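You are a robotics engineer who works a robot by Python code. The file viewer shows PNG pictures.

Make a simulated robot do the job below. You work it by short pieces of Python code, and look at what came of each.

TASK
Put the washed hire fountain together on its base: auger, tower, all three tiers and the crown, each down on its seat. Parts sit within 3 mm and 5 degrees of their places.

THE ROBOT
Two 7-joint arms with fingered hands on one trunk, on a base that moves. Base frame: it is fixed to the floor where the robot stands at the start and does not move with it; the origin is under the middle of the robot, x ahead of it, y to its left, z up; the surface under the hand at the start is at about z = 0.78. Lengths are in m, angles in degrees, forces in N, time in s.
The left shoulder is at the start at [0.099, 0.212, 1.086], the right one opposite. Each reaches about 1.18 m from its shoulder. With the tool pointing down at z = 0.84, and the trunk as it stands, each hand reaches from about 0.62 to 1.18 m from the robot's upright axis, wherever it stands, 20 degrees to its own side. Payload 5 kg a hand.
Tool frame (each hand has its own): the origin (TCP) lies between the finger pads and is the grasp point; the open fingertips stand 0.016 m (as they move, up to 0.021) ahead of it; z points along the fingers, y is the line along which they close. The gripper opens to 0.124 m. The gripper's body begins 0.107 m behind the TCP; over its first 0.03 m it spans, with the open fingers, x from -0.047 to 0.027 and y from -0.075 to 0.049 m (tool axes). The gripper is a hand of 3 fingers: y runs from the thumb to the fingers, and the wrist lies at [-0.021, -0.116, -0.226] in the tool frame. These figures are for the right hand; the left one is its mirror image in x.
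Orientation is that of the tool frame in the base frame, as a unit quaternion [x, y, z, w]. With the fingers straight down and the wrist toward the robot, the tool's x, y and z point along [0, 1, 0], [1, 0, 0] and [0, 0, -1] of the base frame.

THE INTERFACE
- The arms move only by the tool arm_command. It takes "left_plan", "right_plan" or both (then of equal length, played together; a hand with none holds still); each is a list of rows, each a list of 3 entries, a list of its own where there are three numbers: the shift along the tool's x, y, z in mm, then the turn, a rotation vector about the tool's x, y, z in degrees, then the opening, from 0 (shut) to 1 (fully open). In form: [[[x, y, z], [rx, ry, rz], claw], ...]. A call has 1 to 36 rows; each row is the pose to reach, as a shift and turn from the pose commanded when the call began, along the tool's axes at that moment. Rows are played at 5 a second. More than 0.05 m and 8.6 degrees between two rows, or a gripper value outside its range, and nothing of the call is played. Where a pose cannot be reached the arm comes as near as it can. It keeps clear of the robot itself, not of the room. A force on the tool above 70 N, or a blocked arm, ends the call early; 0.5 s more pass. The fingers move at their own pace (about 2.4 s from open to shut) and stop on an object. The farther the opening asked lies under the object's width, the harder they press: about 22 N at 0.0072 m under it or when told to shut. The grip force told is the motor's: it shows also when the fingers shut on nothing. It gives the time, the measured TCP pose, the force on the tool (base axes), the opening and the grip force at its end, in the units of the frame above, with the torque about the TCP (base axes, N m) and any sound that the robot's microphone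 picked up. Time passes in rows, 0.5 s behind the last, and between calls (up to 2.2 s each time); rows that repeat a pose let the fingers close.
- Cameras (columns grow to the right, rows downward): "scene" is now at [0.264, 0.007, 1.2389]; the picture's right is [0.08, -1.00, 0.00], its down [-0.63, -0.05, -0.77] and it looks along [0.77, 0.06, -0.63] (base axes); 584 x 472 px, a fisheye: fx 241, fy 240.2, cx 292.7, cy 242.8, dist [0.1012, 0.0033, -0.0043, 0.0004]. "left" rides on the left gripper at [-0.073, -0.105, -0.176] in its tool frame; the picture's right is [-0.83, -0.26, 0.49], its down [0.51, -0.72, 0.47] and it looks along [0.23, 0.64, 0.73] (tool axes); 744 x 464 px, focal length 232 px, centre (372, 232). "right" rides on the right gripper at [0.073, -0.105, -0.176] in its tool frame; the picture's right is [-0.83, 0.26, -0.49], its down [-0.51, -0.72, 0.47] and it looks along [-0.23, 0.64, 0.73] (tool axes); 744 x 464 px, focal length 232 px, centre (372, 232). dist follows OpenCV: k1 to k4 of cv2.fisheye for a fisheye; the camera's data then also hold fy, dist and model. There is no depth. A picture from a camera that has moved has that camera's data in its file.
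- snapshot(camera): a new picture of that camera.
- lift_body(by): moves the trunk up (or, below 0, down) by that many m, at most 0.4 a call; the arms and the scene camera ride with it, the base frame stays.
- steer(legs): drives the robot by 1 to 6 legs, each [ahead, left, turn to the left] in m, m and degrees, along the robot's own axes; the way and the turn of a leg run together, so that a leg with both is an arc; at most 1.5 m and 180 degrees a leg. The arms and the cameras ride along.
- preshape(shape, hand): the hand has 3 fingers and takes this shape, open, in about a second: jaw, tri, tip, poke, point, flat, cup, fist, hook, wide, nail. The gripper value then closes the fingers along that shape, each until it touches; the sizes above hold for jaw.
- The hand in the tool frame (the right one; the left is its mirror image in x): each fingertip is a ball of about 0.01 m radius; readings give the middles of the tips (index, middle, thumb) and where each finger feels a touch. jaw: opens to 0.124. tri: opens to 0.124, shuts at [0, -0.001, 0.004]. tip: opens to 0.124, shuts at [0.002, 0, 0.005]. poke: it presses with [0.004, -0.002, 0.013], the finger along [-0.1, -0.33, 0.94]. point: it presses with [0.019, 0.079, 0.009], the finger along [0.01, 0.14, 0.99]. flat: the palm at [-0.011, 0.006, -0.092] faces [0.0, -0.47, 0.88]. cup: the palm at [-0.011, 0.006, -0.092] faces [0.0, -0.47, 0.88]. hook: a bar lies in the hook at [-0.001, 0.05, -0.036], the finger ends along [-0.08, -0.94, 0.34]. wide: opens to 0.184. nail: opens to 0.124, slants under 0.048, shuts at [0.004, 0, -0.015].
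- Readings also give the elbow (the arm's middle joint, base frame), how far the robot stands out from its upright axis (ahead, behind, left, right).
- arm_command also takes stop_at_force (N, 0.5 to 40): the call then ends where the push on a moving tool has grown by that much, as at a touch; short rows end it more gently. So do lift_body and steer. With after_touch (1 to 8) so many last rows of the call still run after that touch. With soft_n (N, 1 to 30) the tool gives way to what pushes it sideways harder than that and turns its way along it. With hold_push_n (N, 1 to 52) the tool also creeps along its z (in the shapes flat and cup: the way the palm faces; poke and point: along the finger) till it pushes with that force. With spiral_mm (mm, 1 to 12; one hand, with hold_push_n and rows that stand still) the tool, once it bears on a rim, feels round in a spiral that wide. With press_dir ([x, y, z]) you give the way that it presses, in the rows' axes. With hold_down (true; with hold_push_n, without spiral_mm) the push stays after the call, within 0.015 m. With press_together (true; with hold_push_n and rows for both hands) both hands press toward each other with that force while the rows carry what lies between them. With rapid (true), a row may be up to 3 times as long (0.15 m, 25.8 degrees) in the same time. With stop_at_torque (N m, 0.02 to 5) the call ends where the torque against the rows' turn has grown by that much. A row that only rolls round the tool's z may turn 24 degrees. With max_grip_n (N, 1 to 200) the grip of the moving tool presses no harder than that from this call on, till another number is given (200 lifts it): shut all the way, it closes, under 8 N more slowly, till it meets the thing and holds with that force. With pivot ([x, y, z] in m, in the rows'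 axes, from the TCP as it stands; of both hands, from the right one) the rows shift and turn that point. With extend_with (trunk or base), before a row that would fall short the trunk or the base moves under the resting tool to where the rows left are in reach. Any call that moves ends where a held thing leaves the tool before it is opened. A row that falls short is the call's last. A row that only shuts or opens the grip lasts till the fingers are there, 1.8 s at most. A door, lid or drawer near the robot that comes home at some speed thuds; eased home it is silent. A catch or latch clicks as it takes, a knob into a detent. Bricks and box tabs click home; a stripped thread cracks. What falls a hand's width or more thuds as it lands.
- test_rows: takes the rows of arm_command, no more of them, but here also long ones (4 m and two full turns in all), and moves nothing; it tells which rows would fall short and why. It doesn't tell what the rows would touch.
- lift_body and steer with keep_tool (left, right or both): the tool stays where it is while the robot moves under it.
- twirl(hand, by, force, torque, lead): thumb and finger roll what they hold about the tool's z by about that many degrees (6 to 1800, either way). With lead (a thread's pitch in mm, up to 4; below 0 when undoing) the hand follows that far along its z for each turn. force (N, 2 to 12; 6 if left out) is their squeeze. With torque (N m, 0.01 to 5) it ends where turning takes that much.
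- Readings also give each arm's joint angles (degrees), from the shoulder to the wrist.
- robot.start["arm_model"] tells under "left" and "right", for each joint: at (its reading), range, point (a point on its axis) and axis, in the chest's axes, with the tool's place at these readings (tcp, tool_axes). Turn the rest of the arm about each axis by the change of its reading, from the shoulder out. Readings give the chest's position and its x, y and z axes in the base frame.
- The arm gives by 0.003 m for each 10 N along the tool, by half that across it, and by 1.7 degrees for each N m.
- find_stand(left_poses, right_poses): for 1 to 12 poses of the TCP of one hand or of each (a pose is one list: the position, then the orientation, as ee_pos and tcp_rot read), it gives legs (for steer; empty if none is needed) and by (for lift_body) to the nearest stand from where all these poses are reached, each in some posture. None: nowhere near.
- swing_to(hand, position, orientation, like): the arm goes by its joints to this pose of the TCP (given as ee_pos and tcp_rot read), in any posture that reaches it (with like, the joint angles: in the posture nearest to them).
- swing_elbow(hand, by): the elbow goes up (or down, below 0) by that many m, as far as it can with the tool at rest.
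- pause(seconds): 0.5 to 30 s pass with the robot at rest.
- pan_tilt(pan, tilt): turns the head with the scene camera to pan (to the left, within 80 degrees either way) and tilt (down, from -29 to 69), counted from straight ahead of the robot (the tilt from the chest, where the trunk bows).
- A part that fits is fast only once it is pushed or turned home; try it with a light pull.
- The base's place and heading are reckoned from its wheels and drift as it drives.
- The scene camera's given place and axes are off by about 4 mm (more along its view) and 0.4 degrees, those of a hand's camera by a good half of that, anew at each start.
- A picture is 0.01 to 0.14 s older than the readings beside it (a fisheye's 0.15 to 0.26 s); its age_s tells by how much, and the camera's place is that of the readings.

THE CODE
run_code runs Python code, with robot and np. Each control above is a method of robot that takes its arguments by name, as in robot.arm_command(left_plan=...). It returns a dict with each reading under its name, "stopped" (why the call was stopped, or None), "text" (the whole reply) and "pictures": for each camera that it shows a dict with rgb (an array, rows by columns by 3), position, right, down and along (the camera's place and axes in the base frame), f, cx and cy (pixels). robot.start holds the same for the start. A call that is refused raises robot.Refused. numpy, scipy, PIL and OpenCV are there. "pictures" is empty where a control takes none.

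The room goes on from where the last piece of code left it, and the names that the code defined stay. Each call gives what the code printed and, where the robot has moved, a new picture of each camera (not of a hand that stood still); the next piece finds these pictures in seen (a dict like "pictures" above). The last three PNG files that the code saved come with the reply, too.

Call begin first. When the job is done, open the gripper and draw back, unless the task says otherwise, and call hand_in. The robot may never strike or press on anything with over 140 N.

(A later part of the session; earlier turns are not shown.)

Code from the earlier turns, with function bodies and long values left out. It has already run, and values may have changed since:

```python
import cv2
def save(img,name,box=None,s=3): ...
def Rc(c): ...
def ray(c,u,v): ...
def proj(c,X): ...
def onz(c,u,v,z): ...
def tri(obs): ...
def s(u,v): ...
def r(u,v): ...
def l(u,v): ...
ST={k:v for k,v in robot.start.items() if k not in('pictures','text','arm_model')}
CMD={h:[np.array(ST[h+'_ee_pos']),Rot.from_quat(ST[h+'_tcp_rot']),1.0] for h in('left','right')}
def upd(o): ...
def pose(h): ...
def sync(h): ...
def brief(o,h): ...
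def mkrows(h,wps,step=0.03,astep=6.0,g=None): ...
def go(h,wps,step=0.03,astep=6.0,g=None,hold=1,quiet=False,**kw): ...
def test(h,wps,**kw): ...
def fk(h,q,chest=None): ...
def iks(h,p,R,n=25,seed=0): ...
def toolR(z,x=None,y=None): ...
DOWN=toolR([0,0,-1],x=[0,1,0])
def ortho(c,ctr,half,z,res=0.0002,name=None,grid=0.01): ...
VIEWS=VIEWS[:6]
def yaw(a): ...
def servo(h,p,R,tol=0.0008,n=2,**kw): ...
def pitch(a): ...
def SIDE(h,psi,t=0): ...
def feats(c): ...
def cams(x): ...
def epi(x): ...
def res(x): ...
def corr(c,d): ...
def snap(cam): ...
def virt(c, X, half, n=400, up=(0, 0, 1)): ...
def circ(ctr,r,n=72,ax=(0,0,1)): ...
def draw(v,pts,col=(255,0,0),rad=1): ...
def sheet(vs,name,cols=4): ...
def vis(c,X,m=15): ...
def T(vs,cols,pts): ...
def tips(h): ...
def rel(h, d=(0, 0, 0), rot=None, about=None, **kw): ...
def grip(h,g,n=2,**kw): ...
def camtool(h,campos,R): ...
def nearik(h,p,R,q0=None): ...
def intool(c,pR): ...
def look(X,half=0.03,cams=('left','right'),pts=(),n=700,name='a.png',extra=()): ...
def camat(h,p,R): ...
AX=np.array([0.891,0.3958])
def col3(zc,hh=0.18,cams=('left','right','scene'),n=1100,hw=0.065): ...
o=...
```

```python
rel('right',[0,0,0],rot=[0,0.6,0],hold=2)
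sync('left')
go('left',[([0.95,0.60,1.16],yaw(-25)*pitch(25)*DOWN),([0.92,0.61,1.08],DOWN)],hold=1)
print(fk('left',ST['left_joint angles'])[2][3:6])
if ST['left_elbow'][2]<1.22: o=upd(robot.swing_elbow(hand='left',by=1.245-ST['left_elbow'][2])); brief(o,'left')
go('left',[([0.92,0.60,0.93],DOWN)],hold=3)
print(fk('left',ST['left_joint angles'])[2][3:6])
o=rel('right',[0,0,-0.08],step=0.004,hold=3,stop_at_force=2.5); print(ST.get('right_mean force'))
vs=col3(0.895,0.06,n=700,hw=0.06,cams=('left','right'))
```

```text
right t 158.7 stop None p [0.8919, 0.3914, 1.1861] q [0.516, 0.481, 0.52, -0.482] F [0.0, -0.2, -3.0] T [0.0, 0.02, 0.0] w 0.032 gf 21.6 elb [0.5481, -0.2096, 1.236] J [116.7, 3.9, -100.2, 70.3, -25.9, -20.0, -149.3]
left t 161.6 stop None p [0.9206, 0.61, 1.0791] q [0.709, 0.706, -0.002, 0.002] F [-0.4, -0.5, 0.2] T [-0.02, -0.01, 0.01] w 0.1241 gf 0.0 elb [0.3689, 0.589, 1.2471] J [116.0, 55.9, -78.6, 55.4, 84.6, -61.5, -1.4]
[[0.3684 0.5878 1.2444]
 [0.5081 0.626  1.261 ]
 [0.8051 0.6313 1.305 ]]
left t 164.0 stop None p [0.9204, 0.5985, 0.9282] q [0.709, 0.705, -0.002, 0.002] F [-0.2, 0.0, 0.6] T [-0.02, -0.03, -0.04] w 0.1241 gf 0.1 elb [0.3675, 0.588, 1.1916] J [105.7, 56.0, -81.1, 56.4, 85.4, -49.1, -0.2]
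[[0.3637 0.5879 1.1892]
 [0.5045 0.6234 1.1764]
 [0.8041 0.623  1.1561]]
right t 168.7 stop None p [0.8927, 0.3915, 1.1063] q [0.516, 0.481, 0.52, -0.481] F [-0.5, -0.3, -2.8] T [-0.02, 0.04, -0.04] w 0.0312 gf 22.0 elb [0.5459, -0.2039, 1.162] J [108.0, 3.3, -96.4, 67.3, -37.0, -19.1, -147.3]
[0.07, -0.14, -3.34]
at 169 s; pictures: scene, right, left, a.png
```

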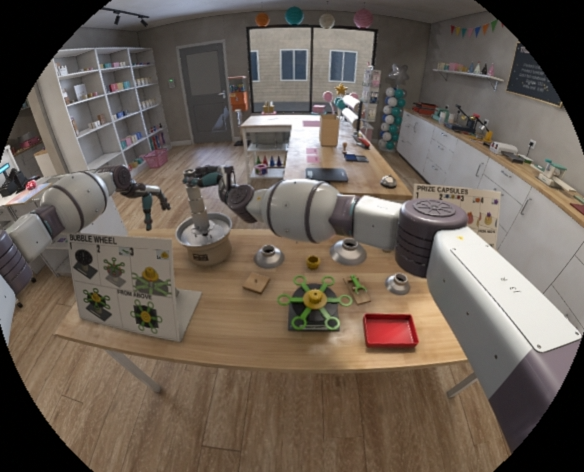

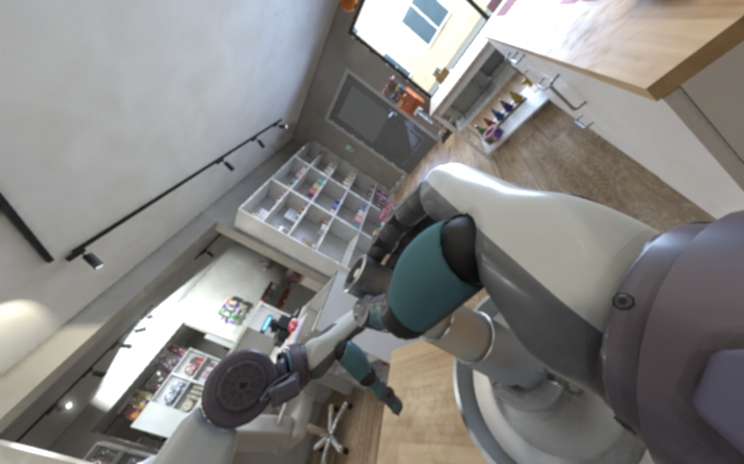

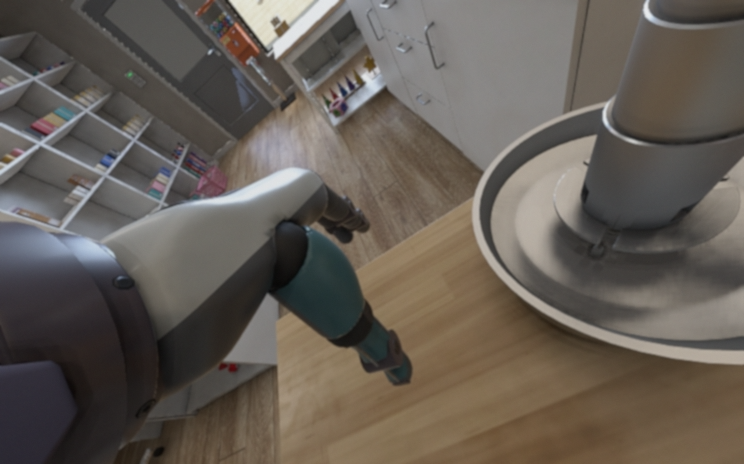

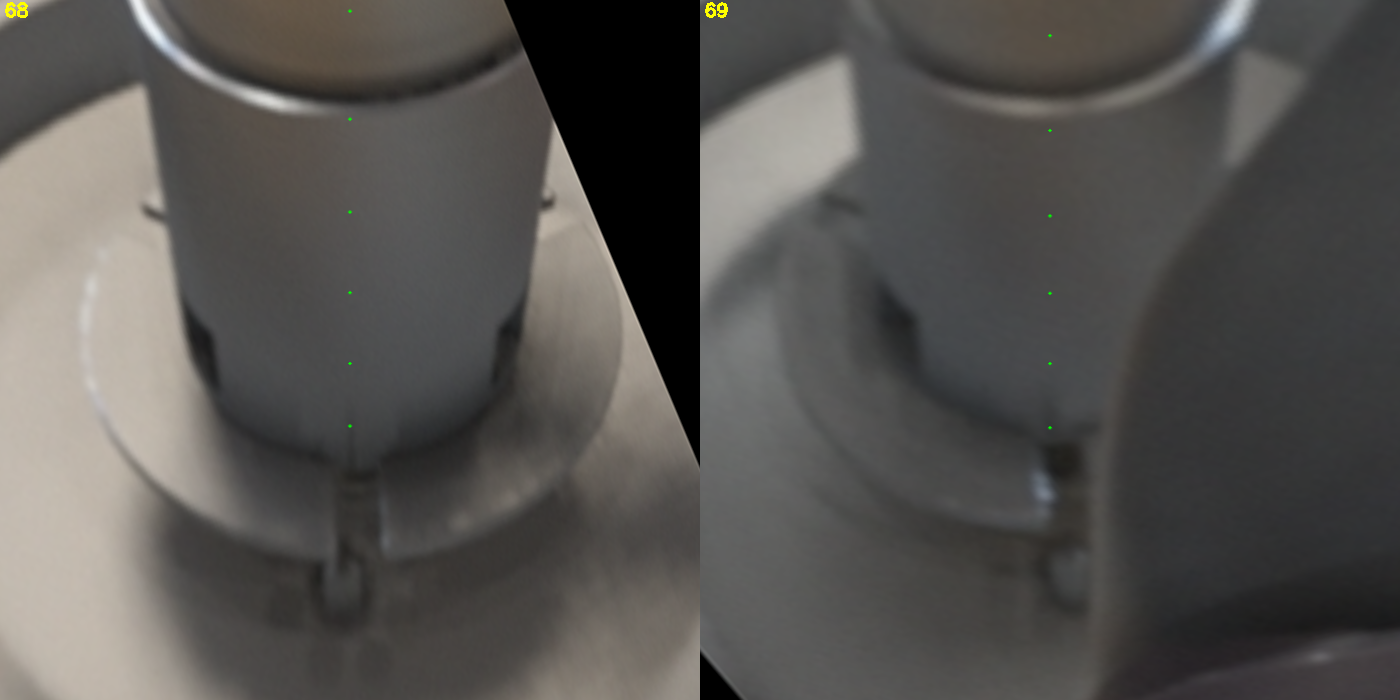

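```python
cl,cr=VIEWS[68],VIEWS[69]
def enh(im):
    g=cv2.cvtColor(im,cv2.COLOR_RGB2LAB); g[...,0]=cv2.createCLAHE(4,(4,4)).apply(g[...,0]); return cv2.cvtColor(g,cv2.COLOR_LAB2RGB)
def orthov(c,ctr,half,z,res=0.00015,ang=None):
    im=enh(ortho(c,ctr,half,z,res)); n=im.shape[0]
    return dict(rgb=im,id=c['id'])
def od(v,ctr,half,res,pts,col):
    n=v['rgb'].shape[0]
    for q in pts:
        cv2.circle(v['rgb'],(int(round(n/2-.5-(q[1]-ctr[1])/res)),int(round(n/2-.5-(q[0]-ctr[0])/res))),1,col,-1)
vs=[orthov(c,AX,0.06,0.910) for c in (cl,cr)]
for v in vs:
    od(v,AX,.06,.00015,circ([*AX,0],0.0445,72),(255,0,0))
    od(v,AX,.06,.00015,[AX+r_*np.array([np.cos(np.radians(a)),np.sin(np.radians(a))]) for a in(-0.85,119.15,239.15) for r_ in np.arange(0.028,0.046,0.003)],(0,255,0))
sheet(vs,'a.png',2)
vs=[virt(c,[*AX,0.885],0.05,700) for c in (cl,cr)]
PINS=np.array([[*(AX+0.036*np.array([np.cos(np.radians(a)),np.sin(np.radians(a))])),0.871] for a in(-0.85,119.15,239.15)])
for v in vs:
    v['rgb']=enh(v['rgb']); draw(v,np.r_[PINS,PINS+[0,0,0.013]],(0,255,0),2)
sheet(vs,'b.png',2)
```

```text
at 169 s; pictures: a.png, b.png
```

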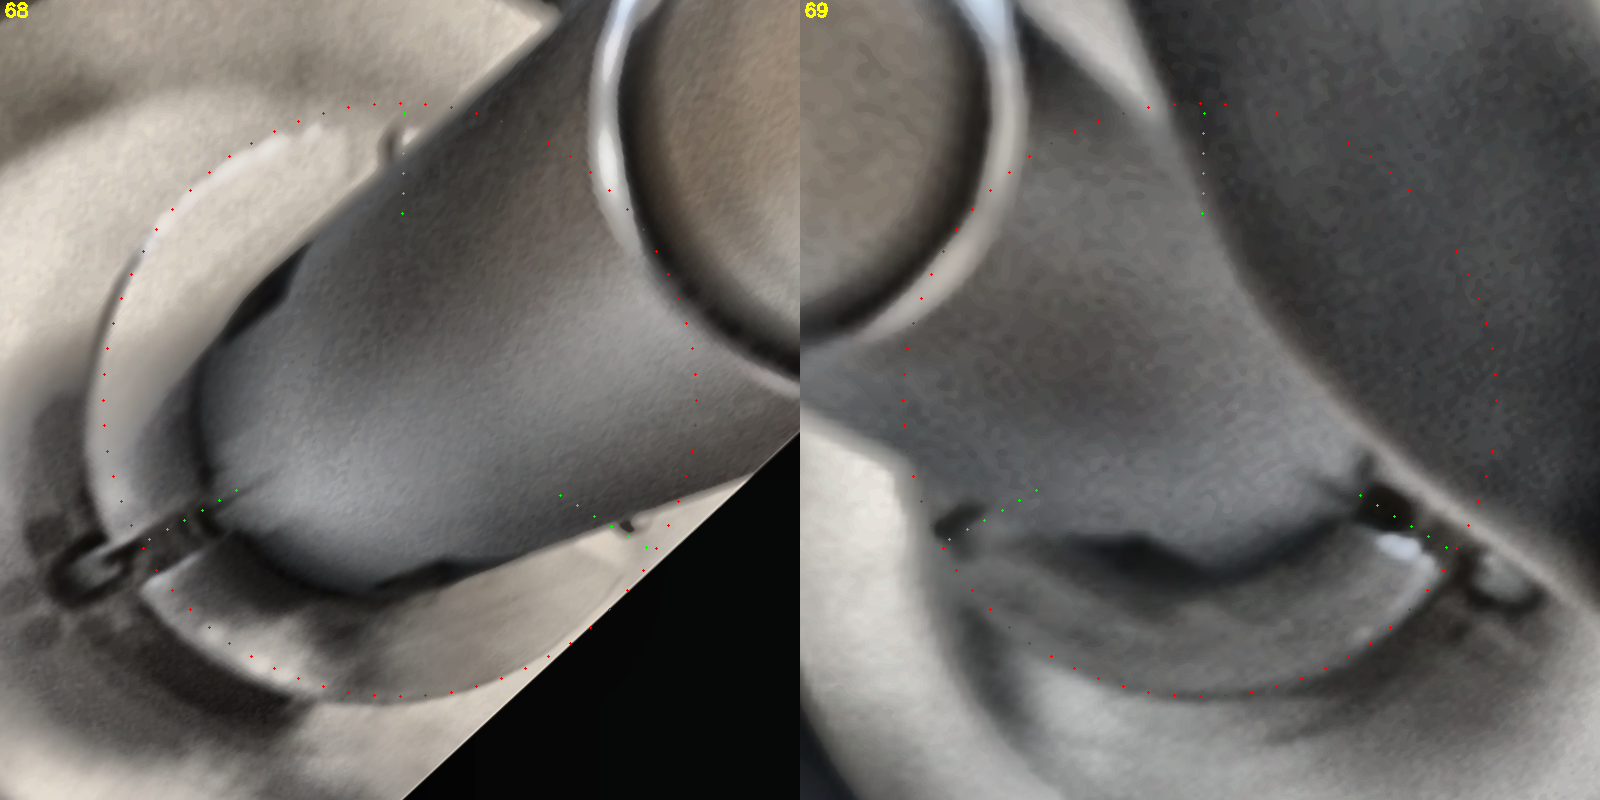

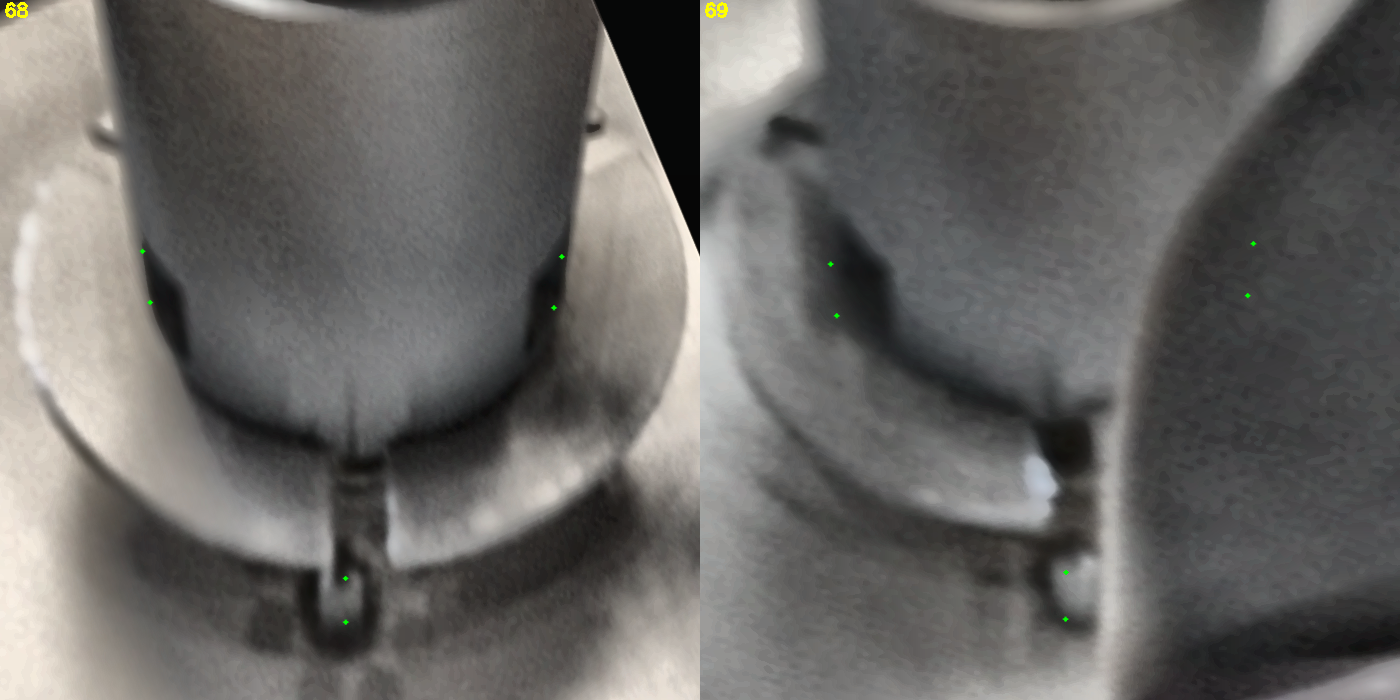

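```python
p,R=pose('right'); axp=p+R.apply([0,-0.0015,0.0035])
o=rel('right',[0.0009,-0.0012,-0.014],rot=[0,-0.25,-2.1],about=axp,step=0.003,hold=3,stop_at_force=2.5); print(ST.get('right_mean force'))
def pinlook():
    vs=[virt(snap(k),[*AX,0.885],0.05,700) for k in ('left','right')]
    for v in vs:
        v['rgb']=enh(v['rgb']); draw(v,np.r_[PINS,PINS+[0,0,0.013]],(0,255,0),2)
    sheet(vs,'b.png',2)
pinlook()
```

```text
right t 170.5 stop None p [0.8937, 0.3897, 1.0908] q [0.523, 0.472, 0.531, -0.471] F [-0.2, 0.4, -3.3] T [-0.01, 0.03, 0.0] w 0.0316 gf 21.6 elb [0.5414, -0.1994, 1.1586] J [107.3, 3.0, -97.4, 67.6, -36.1, -22.4, -148.3]
[-0.35, -0.24, -3.79]
at 171 s; pictures: scene, right, b.png
```

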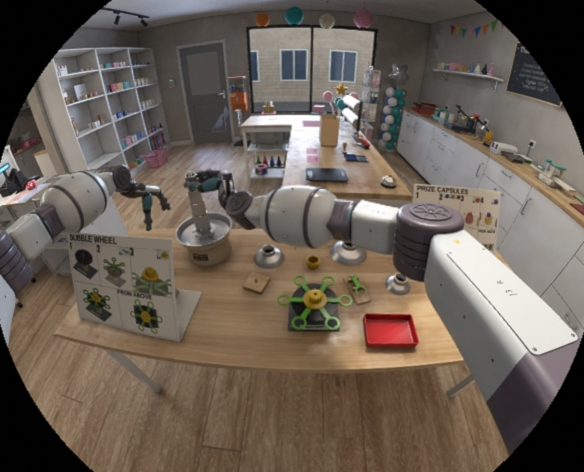

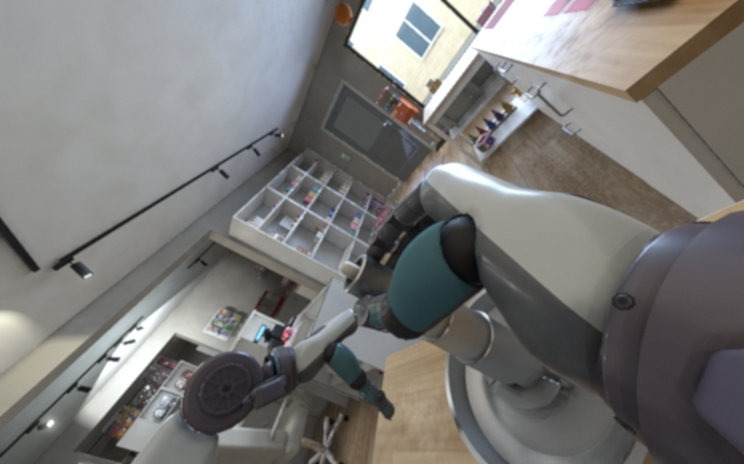

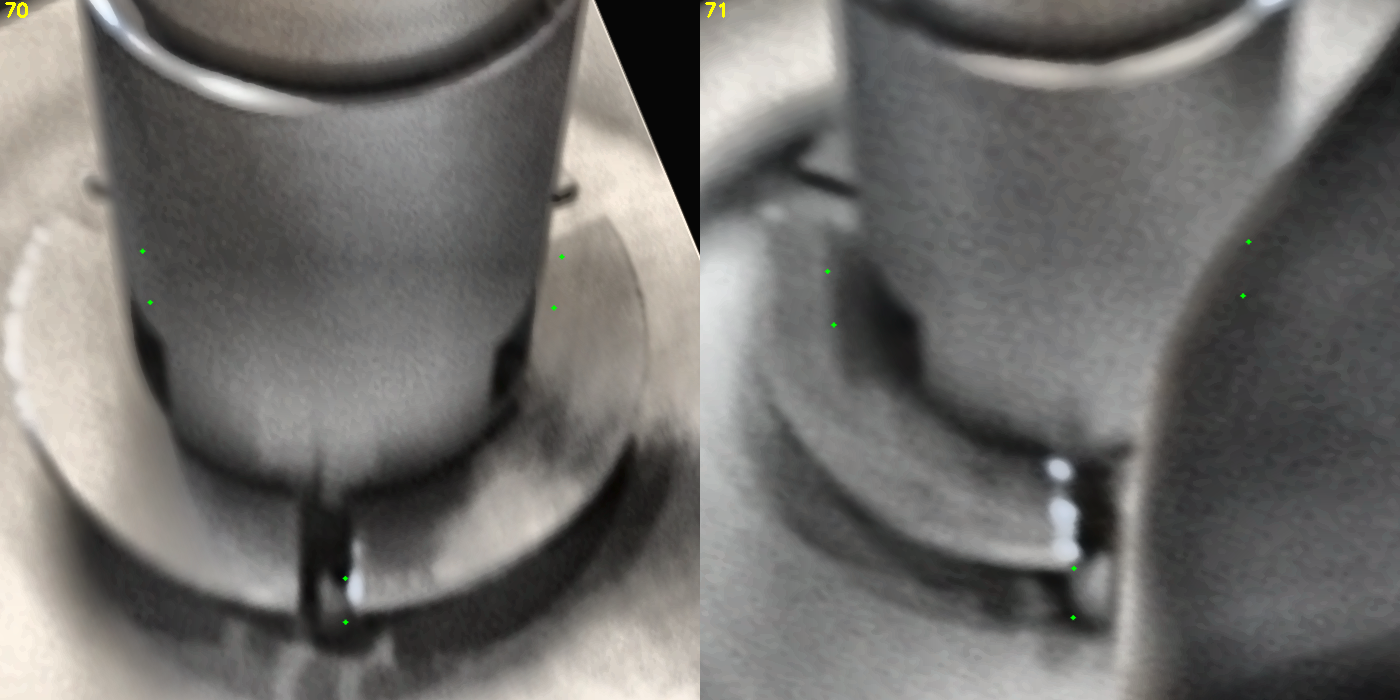

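```python
o=rel('right',[-0.0009,-0.0014,-0.002],step=0.003,hold=3,stop_at_force=2.5); print(ST.get('right_mean force'))
pinlook()
```

```text
right t 171.5 stop None p [0.8916, 0.3887, 1.089] q [0.523, 0.472, 0.531, -0.471] F [0.8, 0.2, -3.9] T [-0.04, -0.01, -0.02] w 0.0316 gf 22.3 elb [0.5422, -0.2031, 1.1539] J [107.1, 3.1, -97.5, 67.9, -36.3, -22.5, -148.3]
[0.2, -0.05, -3.28]
at 172 s; pictures: scene, b.png
```

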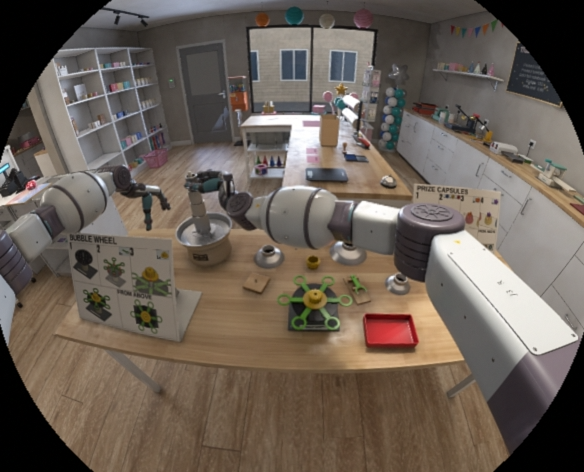

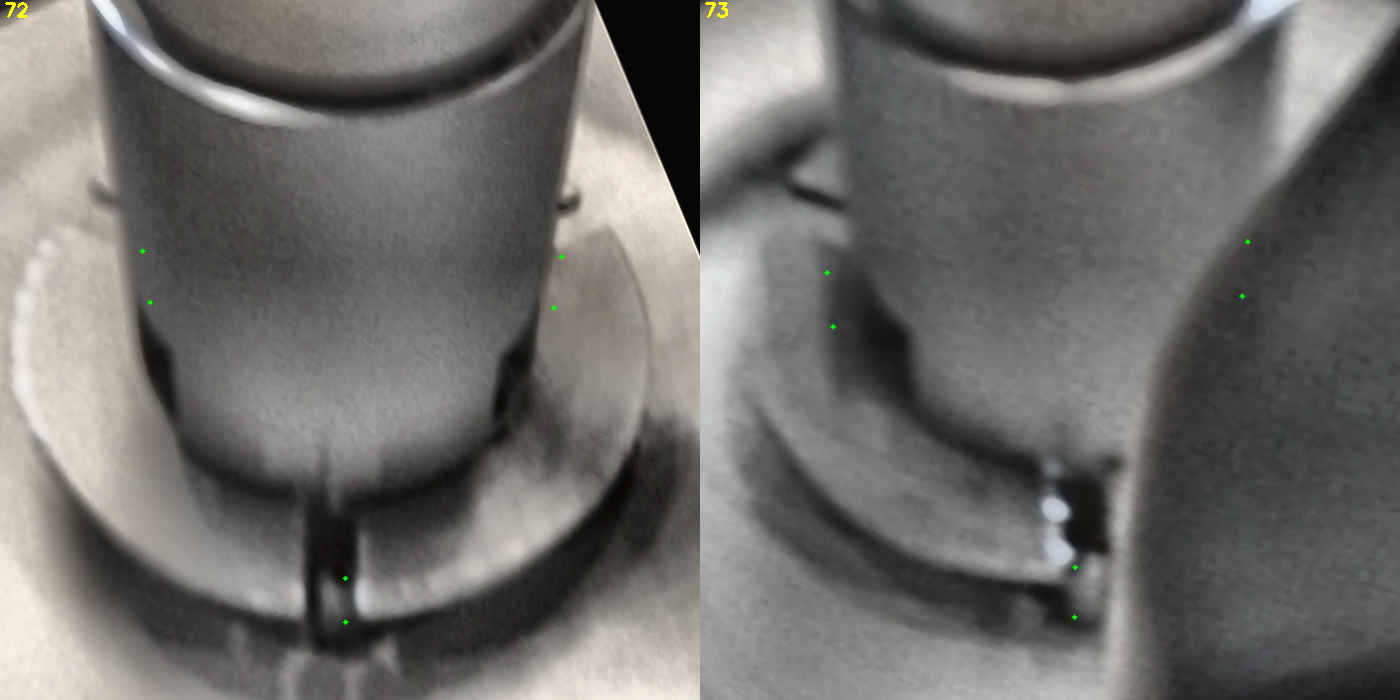

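```python
o=rel('right',[-0.0005,-0.0008,-0.001],step=0.003,hold=1,stop_at_force=2.5)
o=rel('right',[0,0,-0.021],step=0.0015,hold=2,stop_at_force=5)
o=upd(robot.pause(seconds=1)); print(ST['right_mean force'],ST['right_ee_pos'],ST['right_ft_torque'])
pinlook()
```

```text
right t 172.1 stop None p [0.8915, 0.3878, 1.0892] q [0.523, 0.472, 0.531, -0.471] F [0.4, -0.5, -3.2] T [-0.03, 0.01, 0.03] w 0.0316 gf 22.0 elb [0.5436, -0.201, 1.1537] J [107.0, 3.3, -97.5, 68.0, -36.4, -22.6, -148.3]
!! off by 0.0041 0.16
clock: 175.5
left_ee_pos: [0.9202, 0.5985, 0.9283]
left_tcp_rot: [0.709, 0.705, -0.002, 0.002]
left_force: [-0.4, 0.6, -0.3]
left_ft_torque: [0.02, -0.02, 0.02]
left_grip_width: 0.1241
left_grasp_force: 0.1
left_shape: jaw
left_fingertips: [[-0.0084, 0.0709, 0.0037], [0.017, 0.0715, 0.0052], [0.0001, -0.0721, 0.0018]]
left_joint angles: [105.7, 56.0, -81.1, 56.4, 85.4, -49.1, -0.2]
left_elbow: [0.3675, 0.588, 1.1916]
right_ee_pos: [0.8915, 0.3891, 1.0721]
right_tcp_rot: [0.522, 0.472, 0.532, -0.471]
right_force: [1.1, 1.4, 1.5]
right_ft_torque: [-0.01, -0.01, 0.01]
right_grip_width: 0.0311
rig
right t 175.5 stop stopped in row 14 (right hand): the force on the tool changed by as much as was asked; the commanded pose now lies on the row's line, as far along as the tool got p [0.8915, 0.3891, 1.0721] q [0.522, 0.472, 0.532, -0.471] F [1.1, 1.4, 1.5] T [-0.01, -0.01, 0.01] w 0.0311 gf 21.7 elb [0.5396, -0.1997, 1.1377] J [105.0, 2.9, -96.5, 66.7, -39.6, -22.2, -147.2]
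[0.71, 0.66, 0.55] [0.8916, 0.3891, 1.0721] [0.0, -0.06, 0.0]
at 176 s; pictures: scene, right, b.png
```

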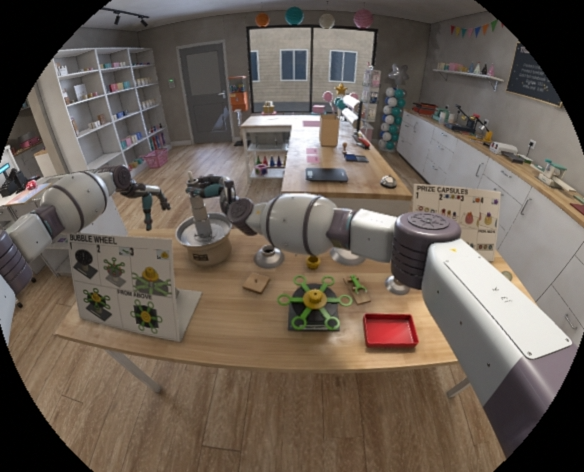

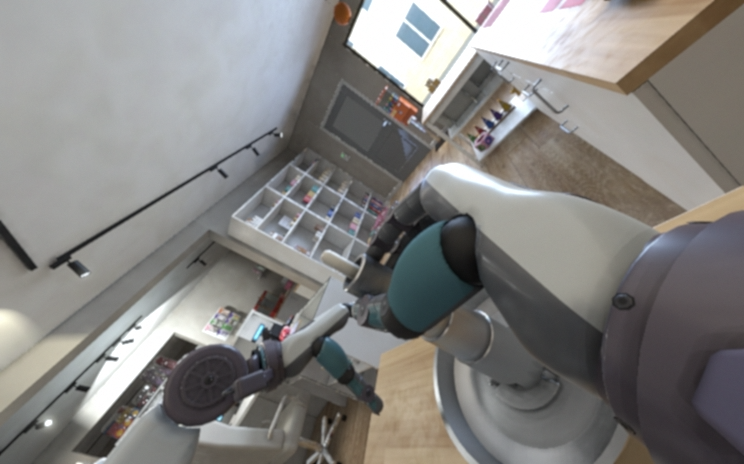

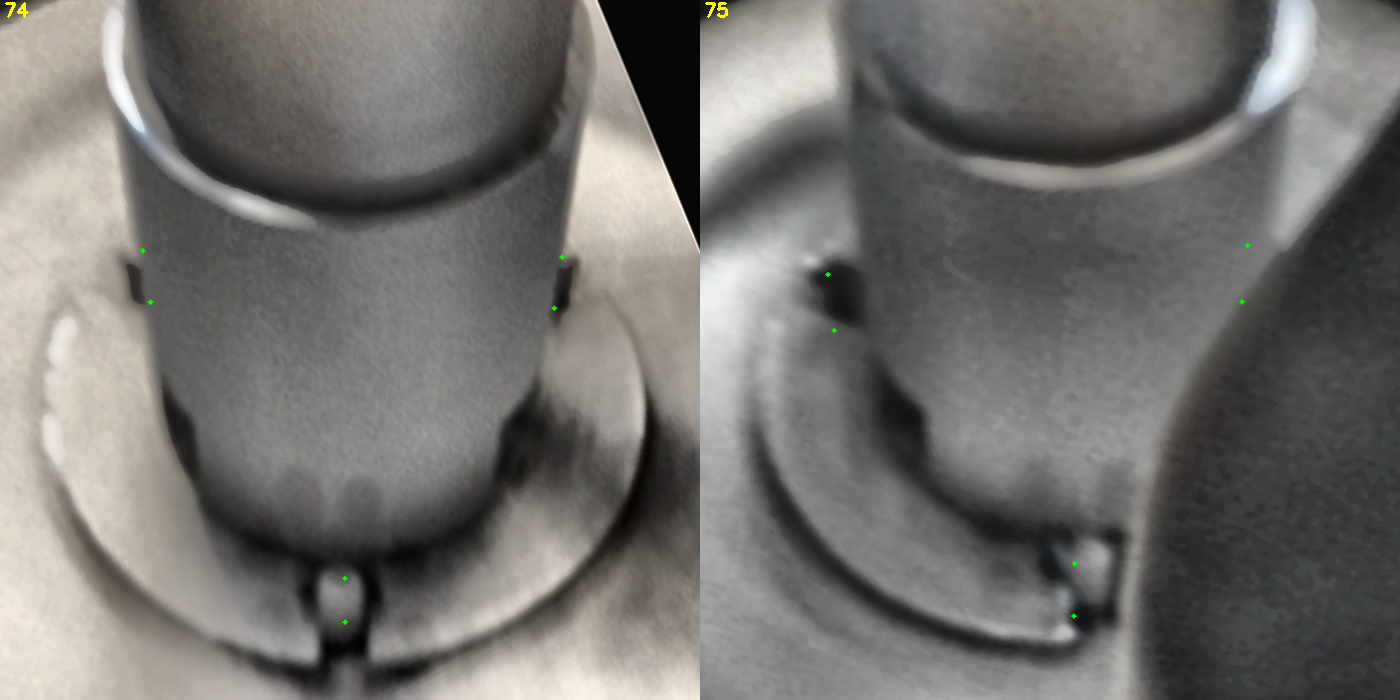

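```python
o=upd(robot.arm_command(right_plan=[[[0,0,0],[0,0,0],g] for g in (0.26,0.3,0.35,0.45,0.6,0.7,0.7)])); CMD['right'][2]=0.7; brief(o,'right')
p,R=pose('right'); z=R.apply([0,0,1])
rel('right',-0.09*z+[0,0,0.01],step=0.02,hold=3)
pinlook()
cr=snap('right');cs=snap('scene')
vs=[virt(c,[*AX,1.0],(0.07,0.15),1000) for c in (cr,cs)]
for v in vs: draw(v,circ([*AX,1.093],0.0185,36),(255,0,0),1);draw(v,[[*AX,1.1265]],(0,255,0),2)
sheet(vs,'a.png',2)
```

```text
right t 180.2 stop None p [0.8915, 0.3888, 1.0721] q [0.523, 0.472, 0.532, -0.471] F [0.3, 0.5, 0.3] T [0.0, -0.03, 0.02] w 0.0863 gf 0.0 elb [0.5396, -0.1997, 1.1377] J [105.0, 2.9, -96.5, 66.8, -39.5, -22.1, -147.2]
right t 181.9 stop None p [0.8811, 0.3002, 1.0823] q [0.523, 0.472, 0.532, -0.471] F [-0.4, -0.3, -0.8] T [-0.01, -0.02, -0.03] w 0.0863 gf 0.1 elb [0.5355, -0.2933, 1.1509] J [106.4, 13.9, -97.3, 78.7, -38.9, -23.1, -147.5]
at 182 s; pictures: scene, right, b.png, a.png
```

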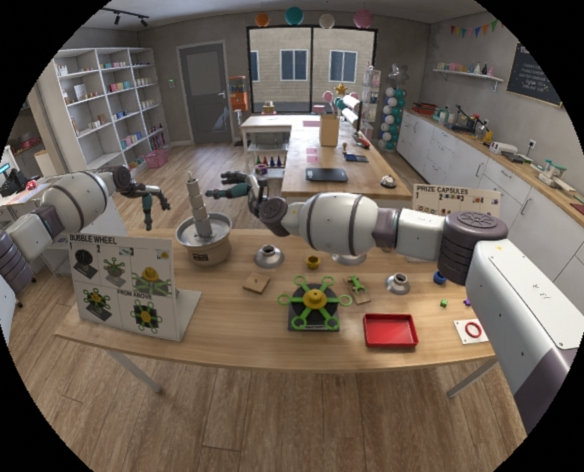

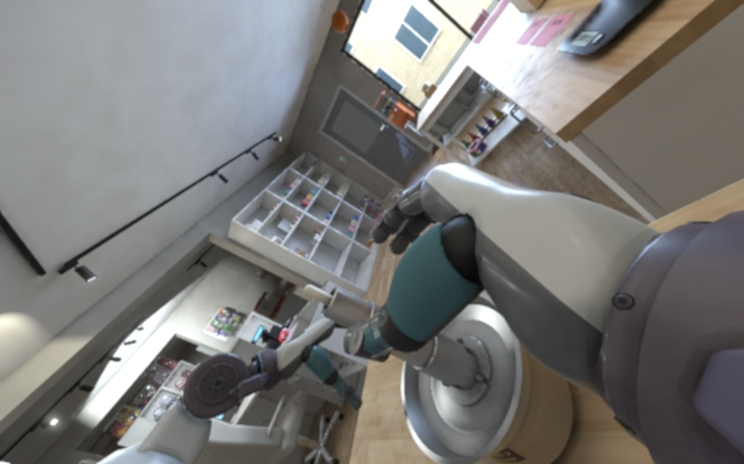

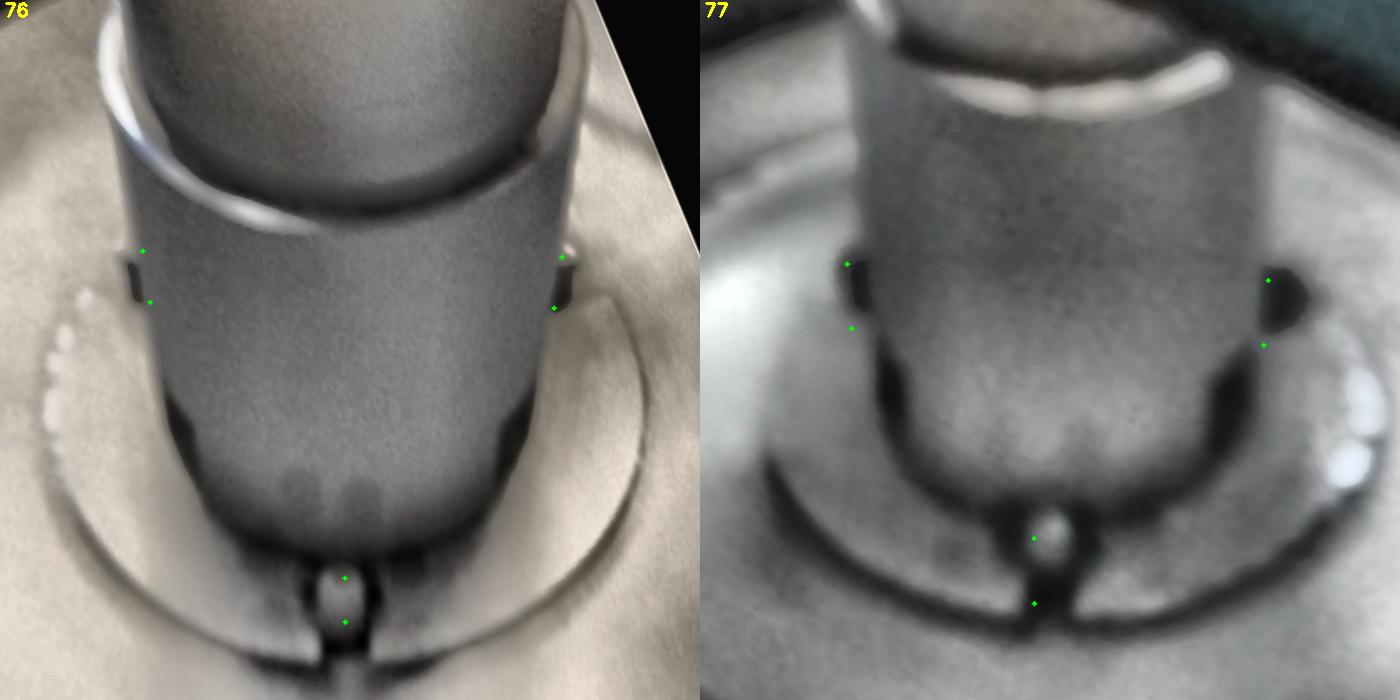

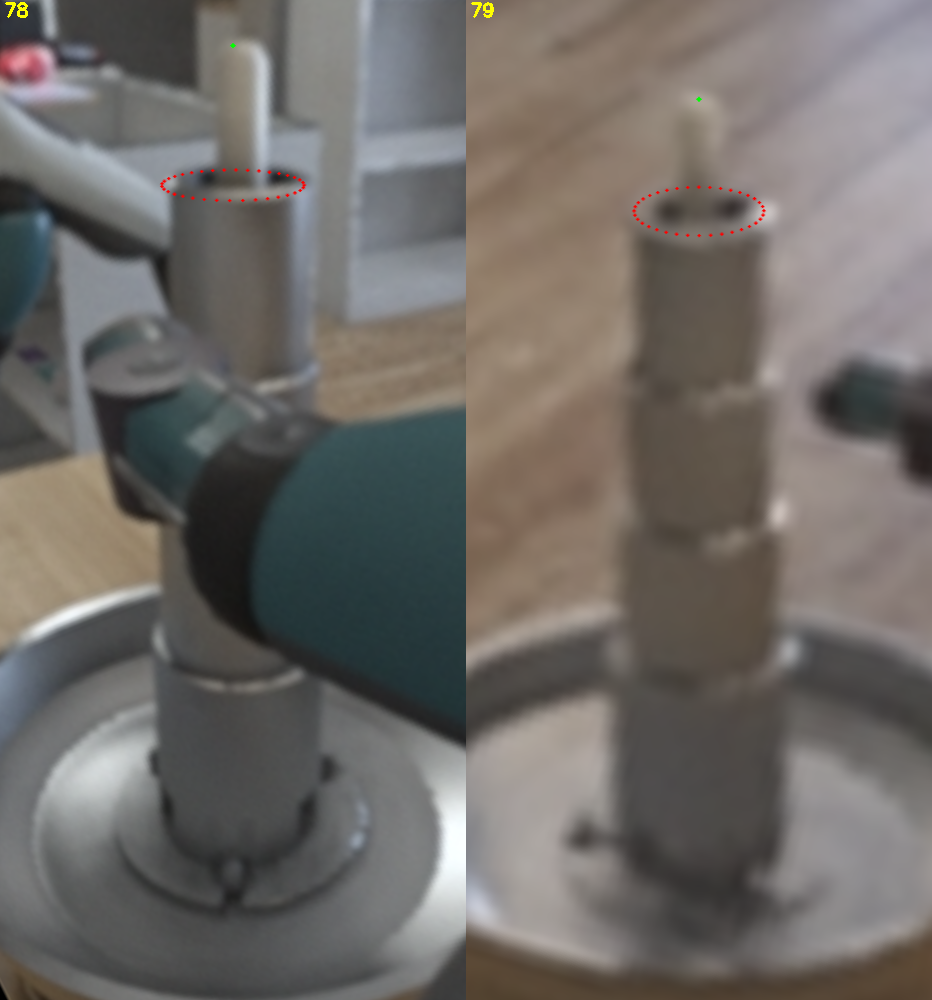

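```python
X=[0.933,-0.150,0.805]; VB=[virt(VIEWS[i],X,(0.08,0.065),480) for i in (8,9,10,11,12,0)]; sheet(VB,'a.png',3)
X=[0.880,0.155,0.805]; VM=[virt(VIEWS[i],X,(0.08,0.065),480) for i in (7,8,11,13,20,12)]; sheet(VM,'b.png',3)
X=[0.779,-0.315,0.805]; X2=[0.952,-0.305,0.805]; VS=[virt(VIEWS[i],X,(0.06,0.05),480) for i in (8,9,12)]+[virt(VIEWS[i],X2,(0.06,0.05),480) for i in (10,12,18)]; sheet(VS,'c.png',3)
```

```text
at 182 s; pictures: a.png, b.png, c.png
```

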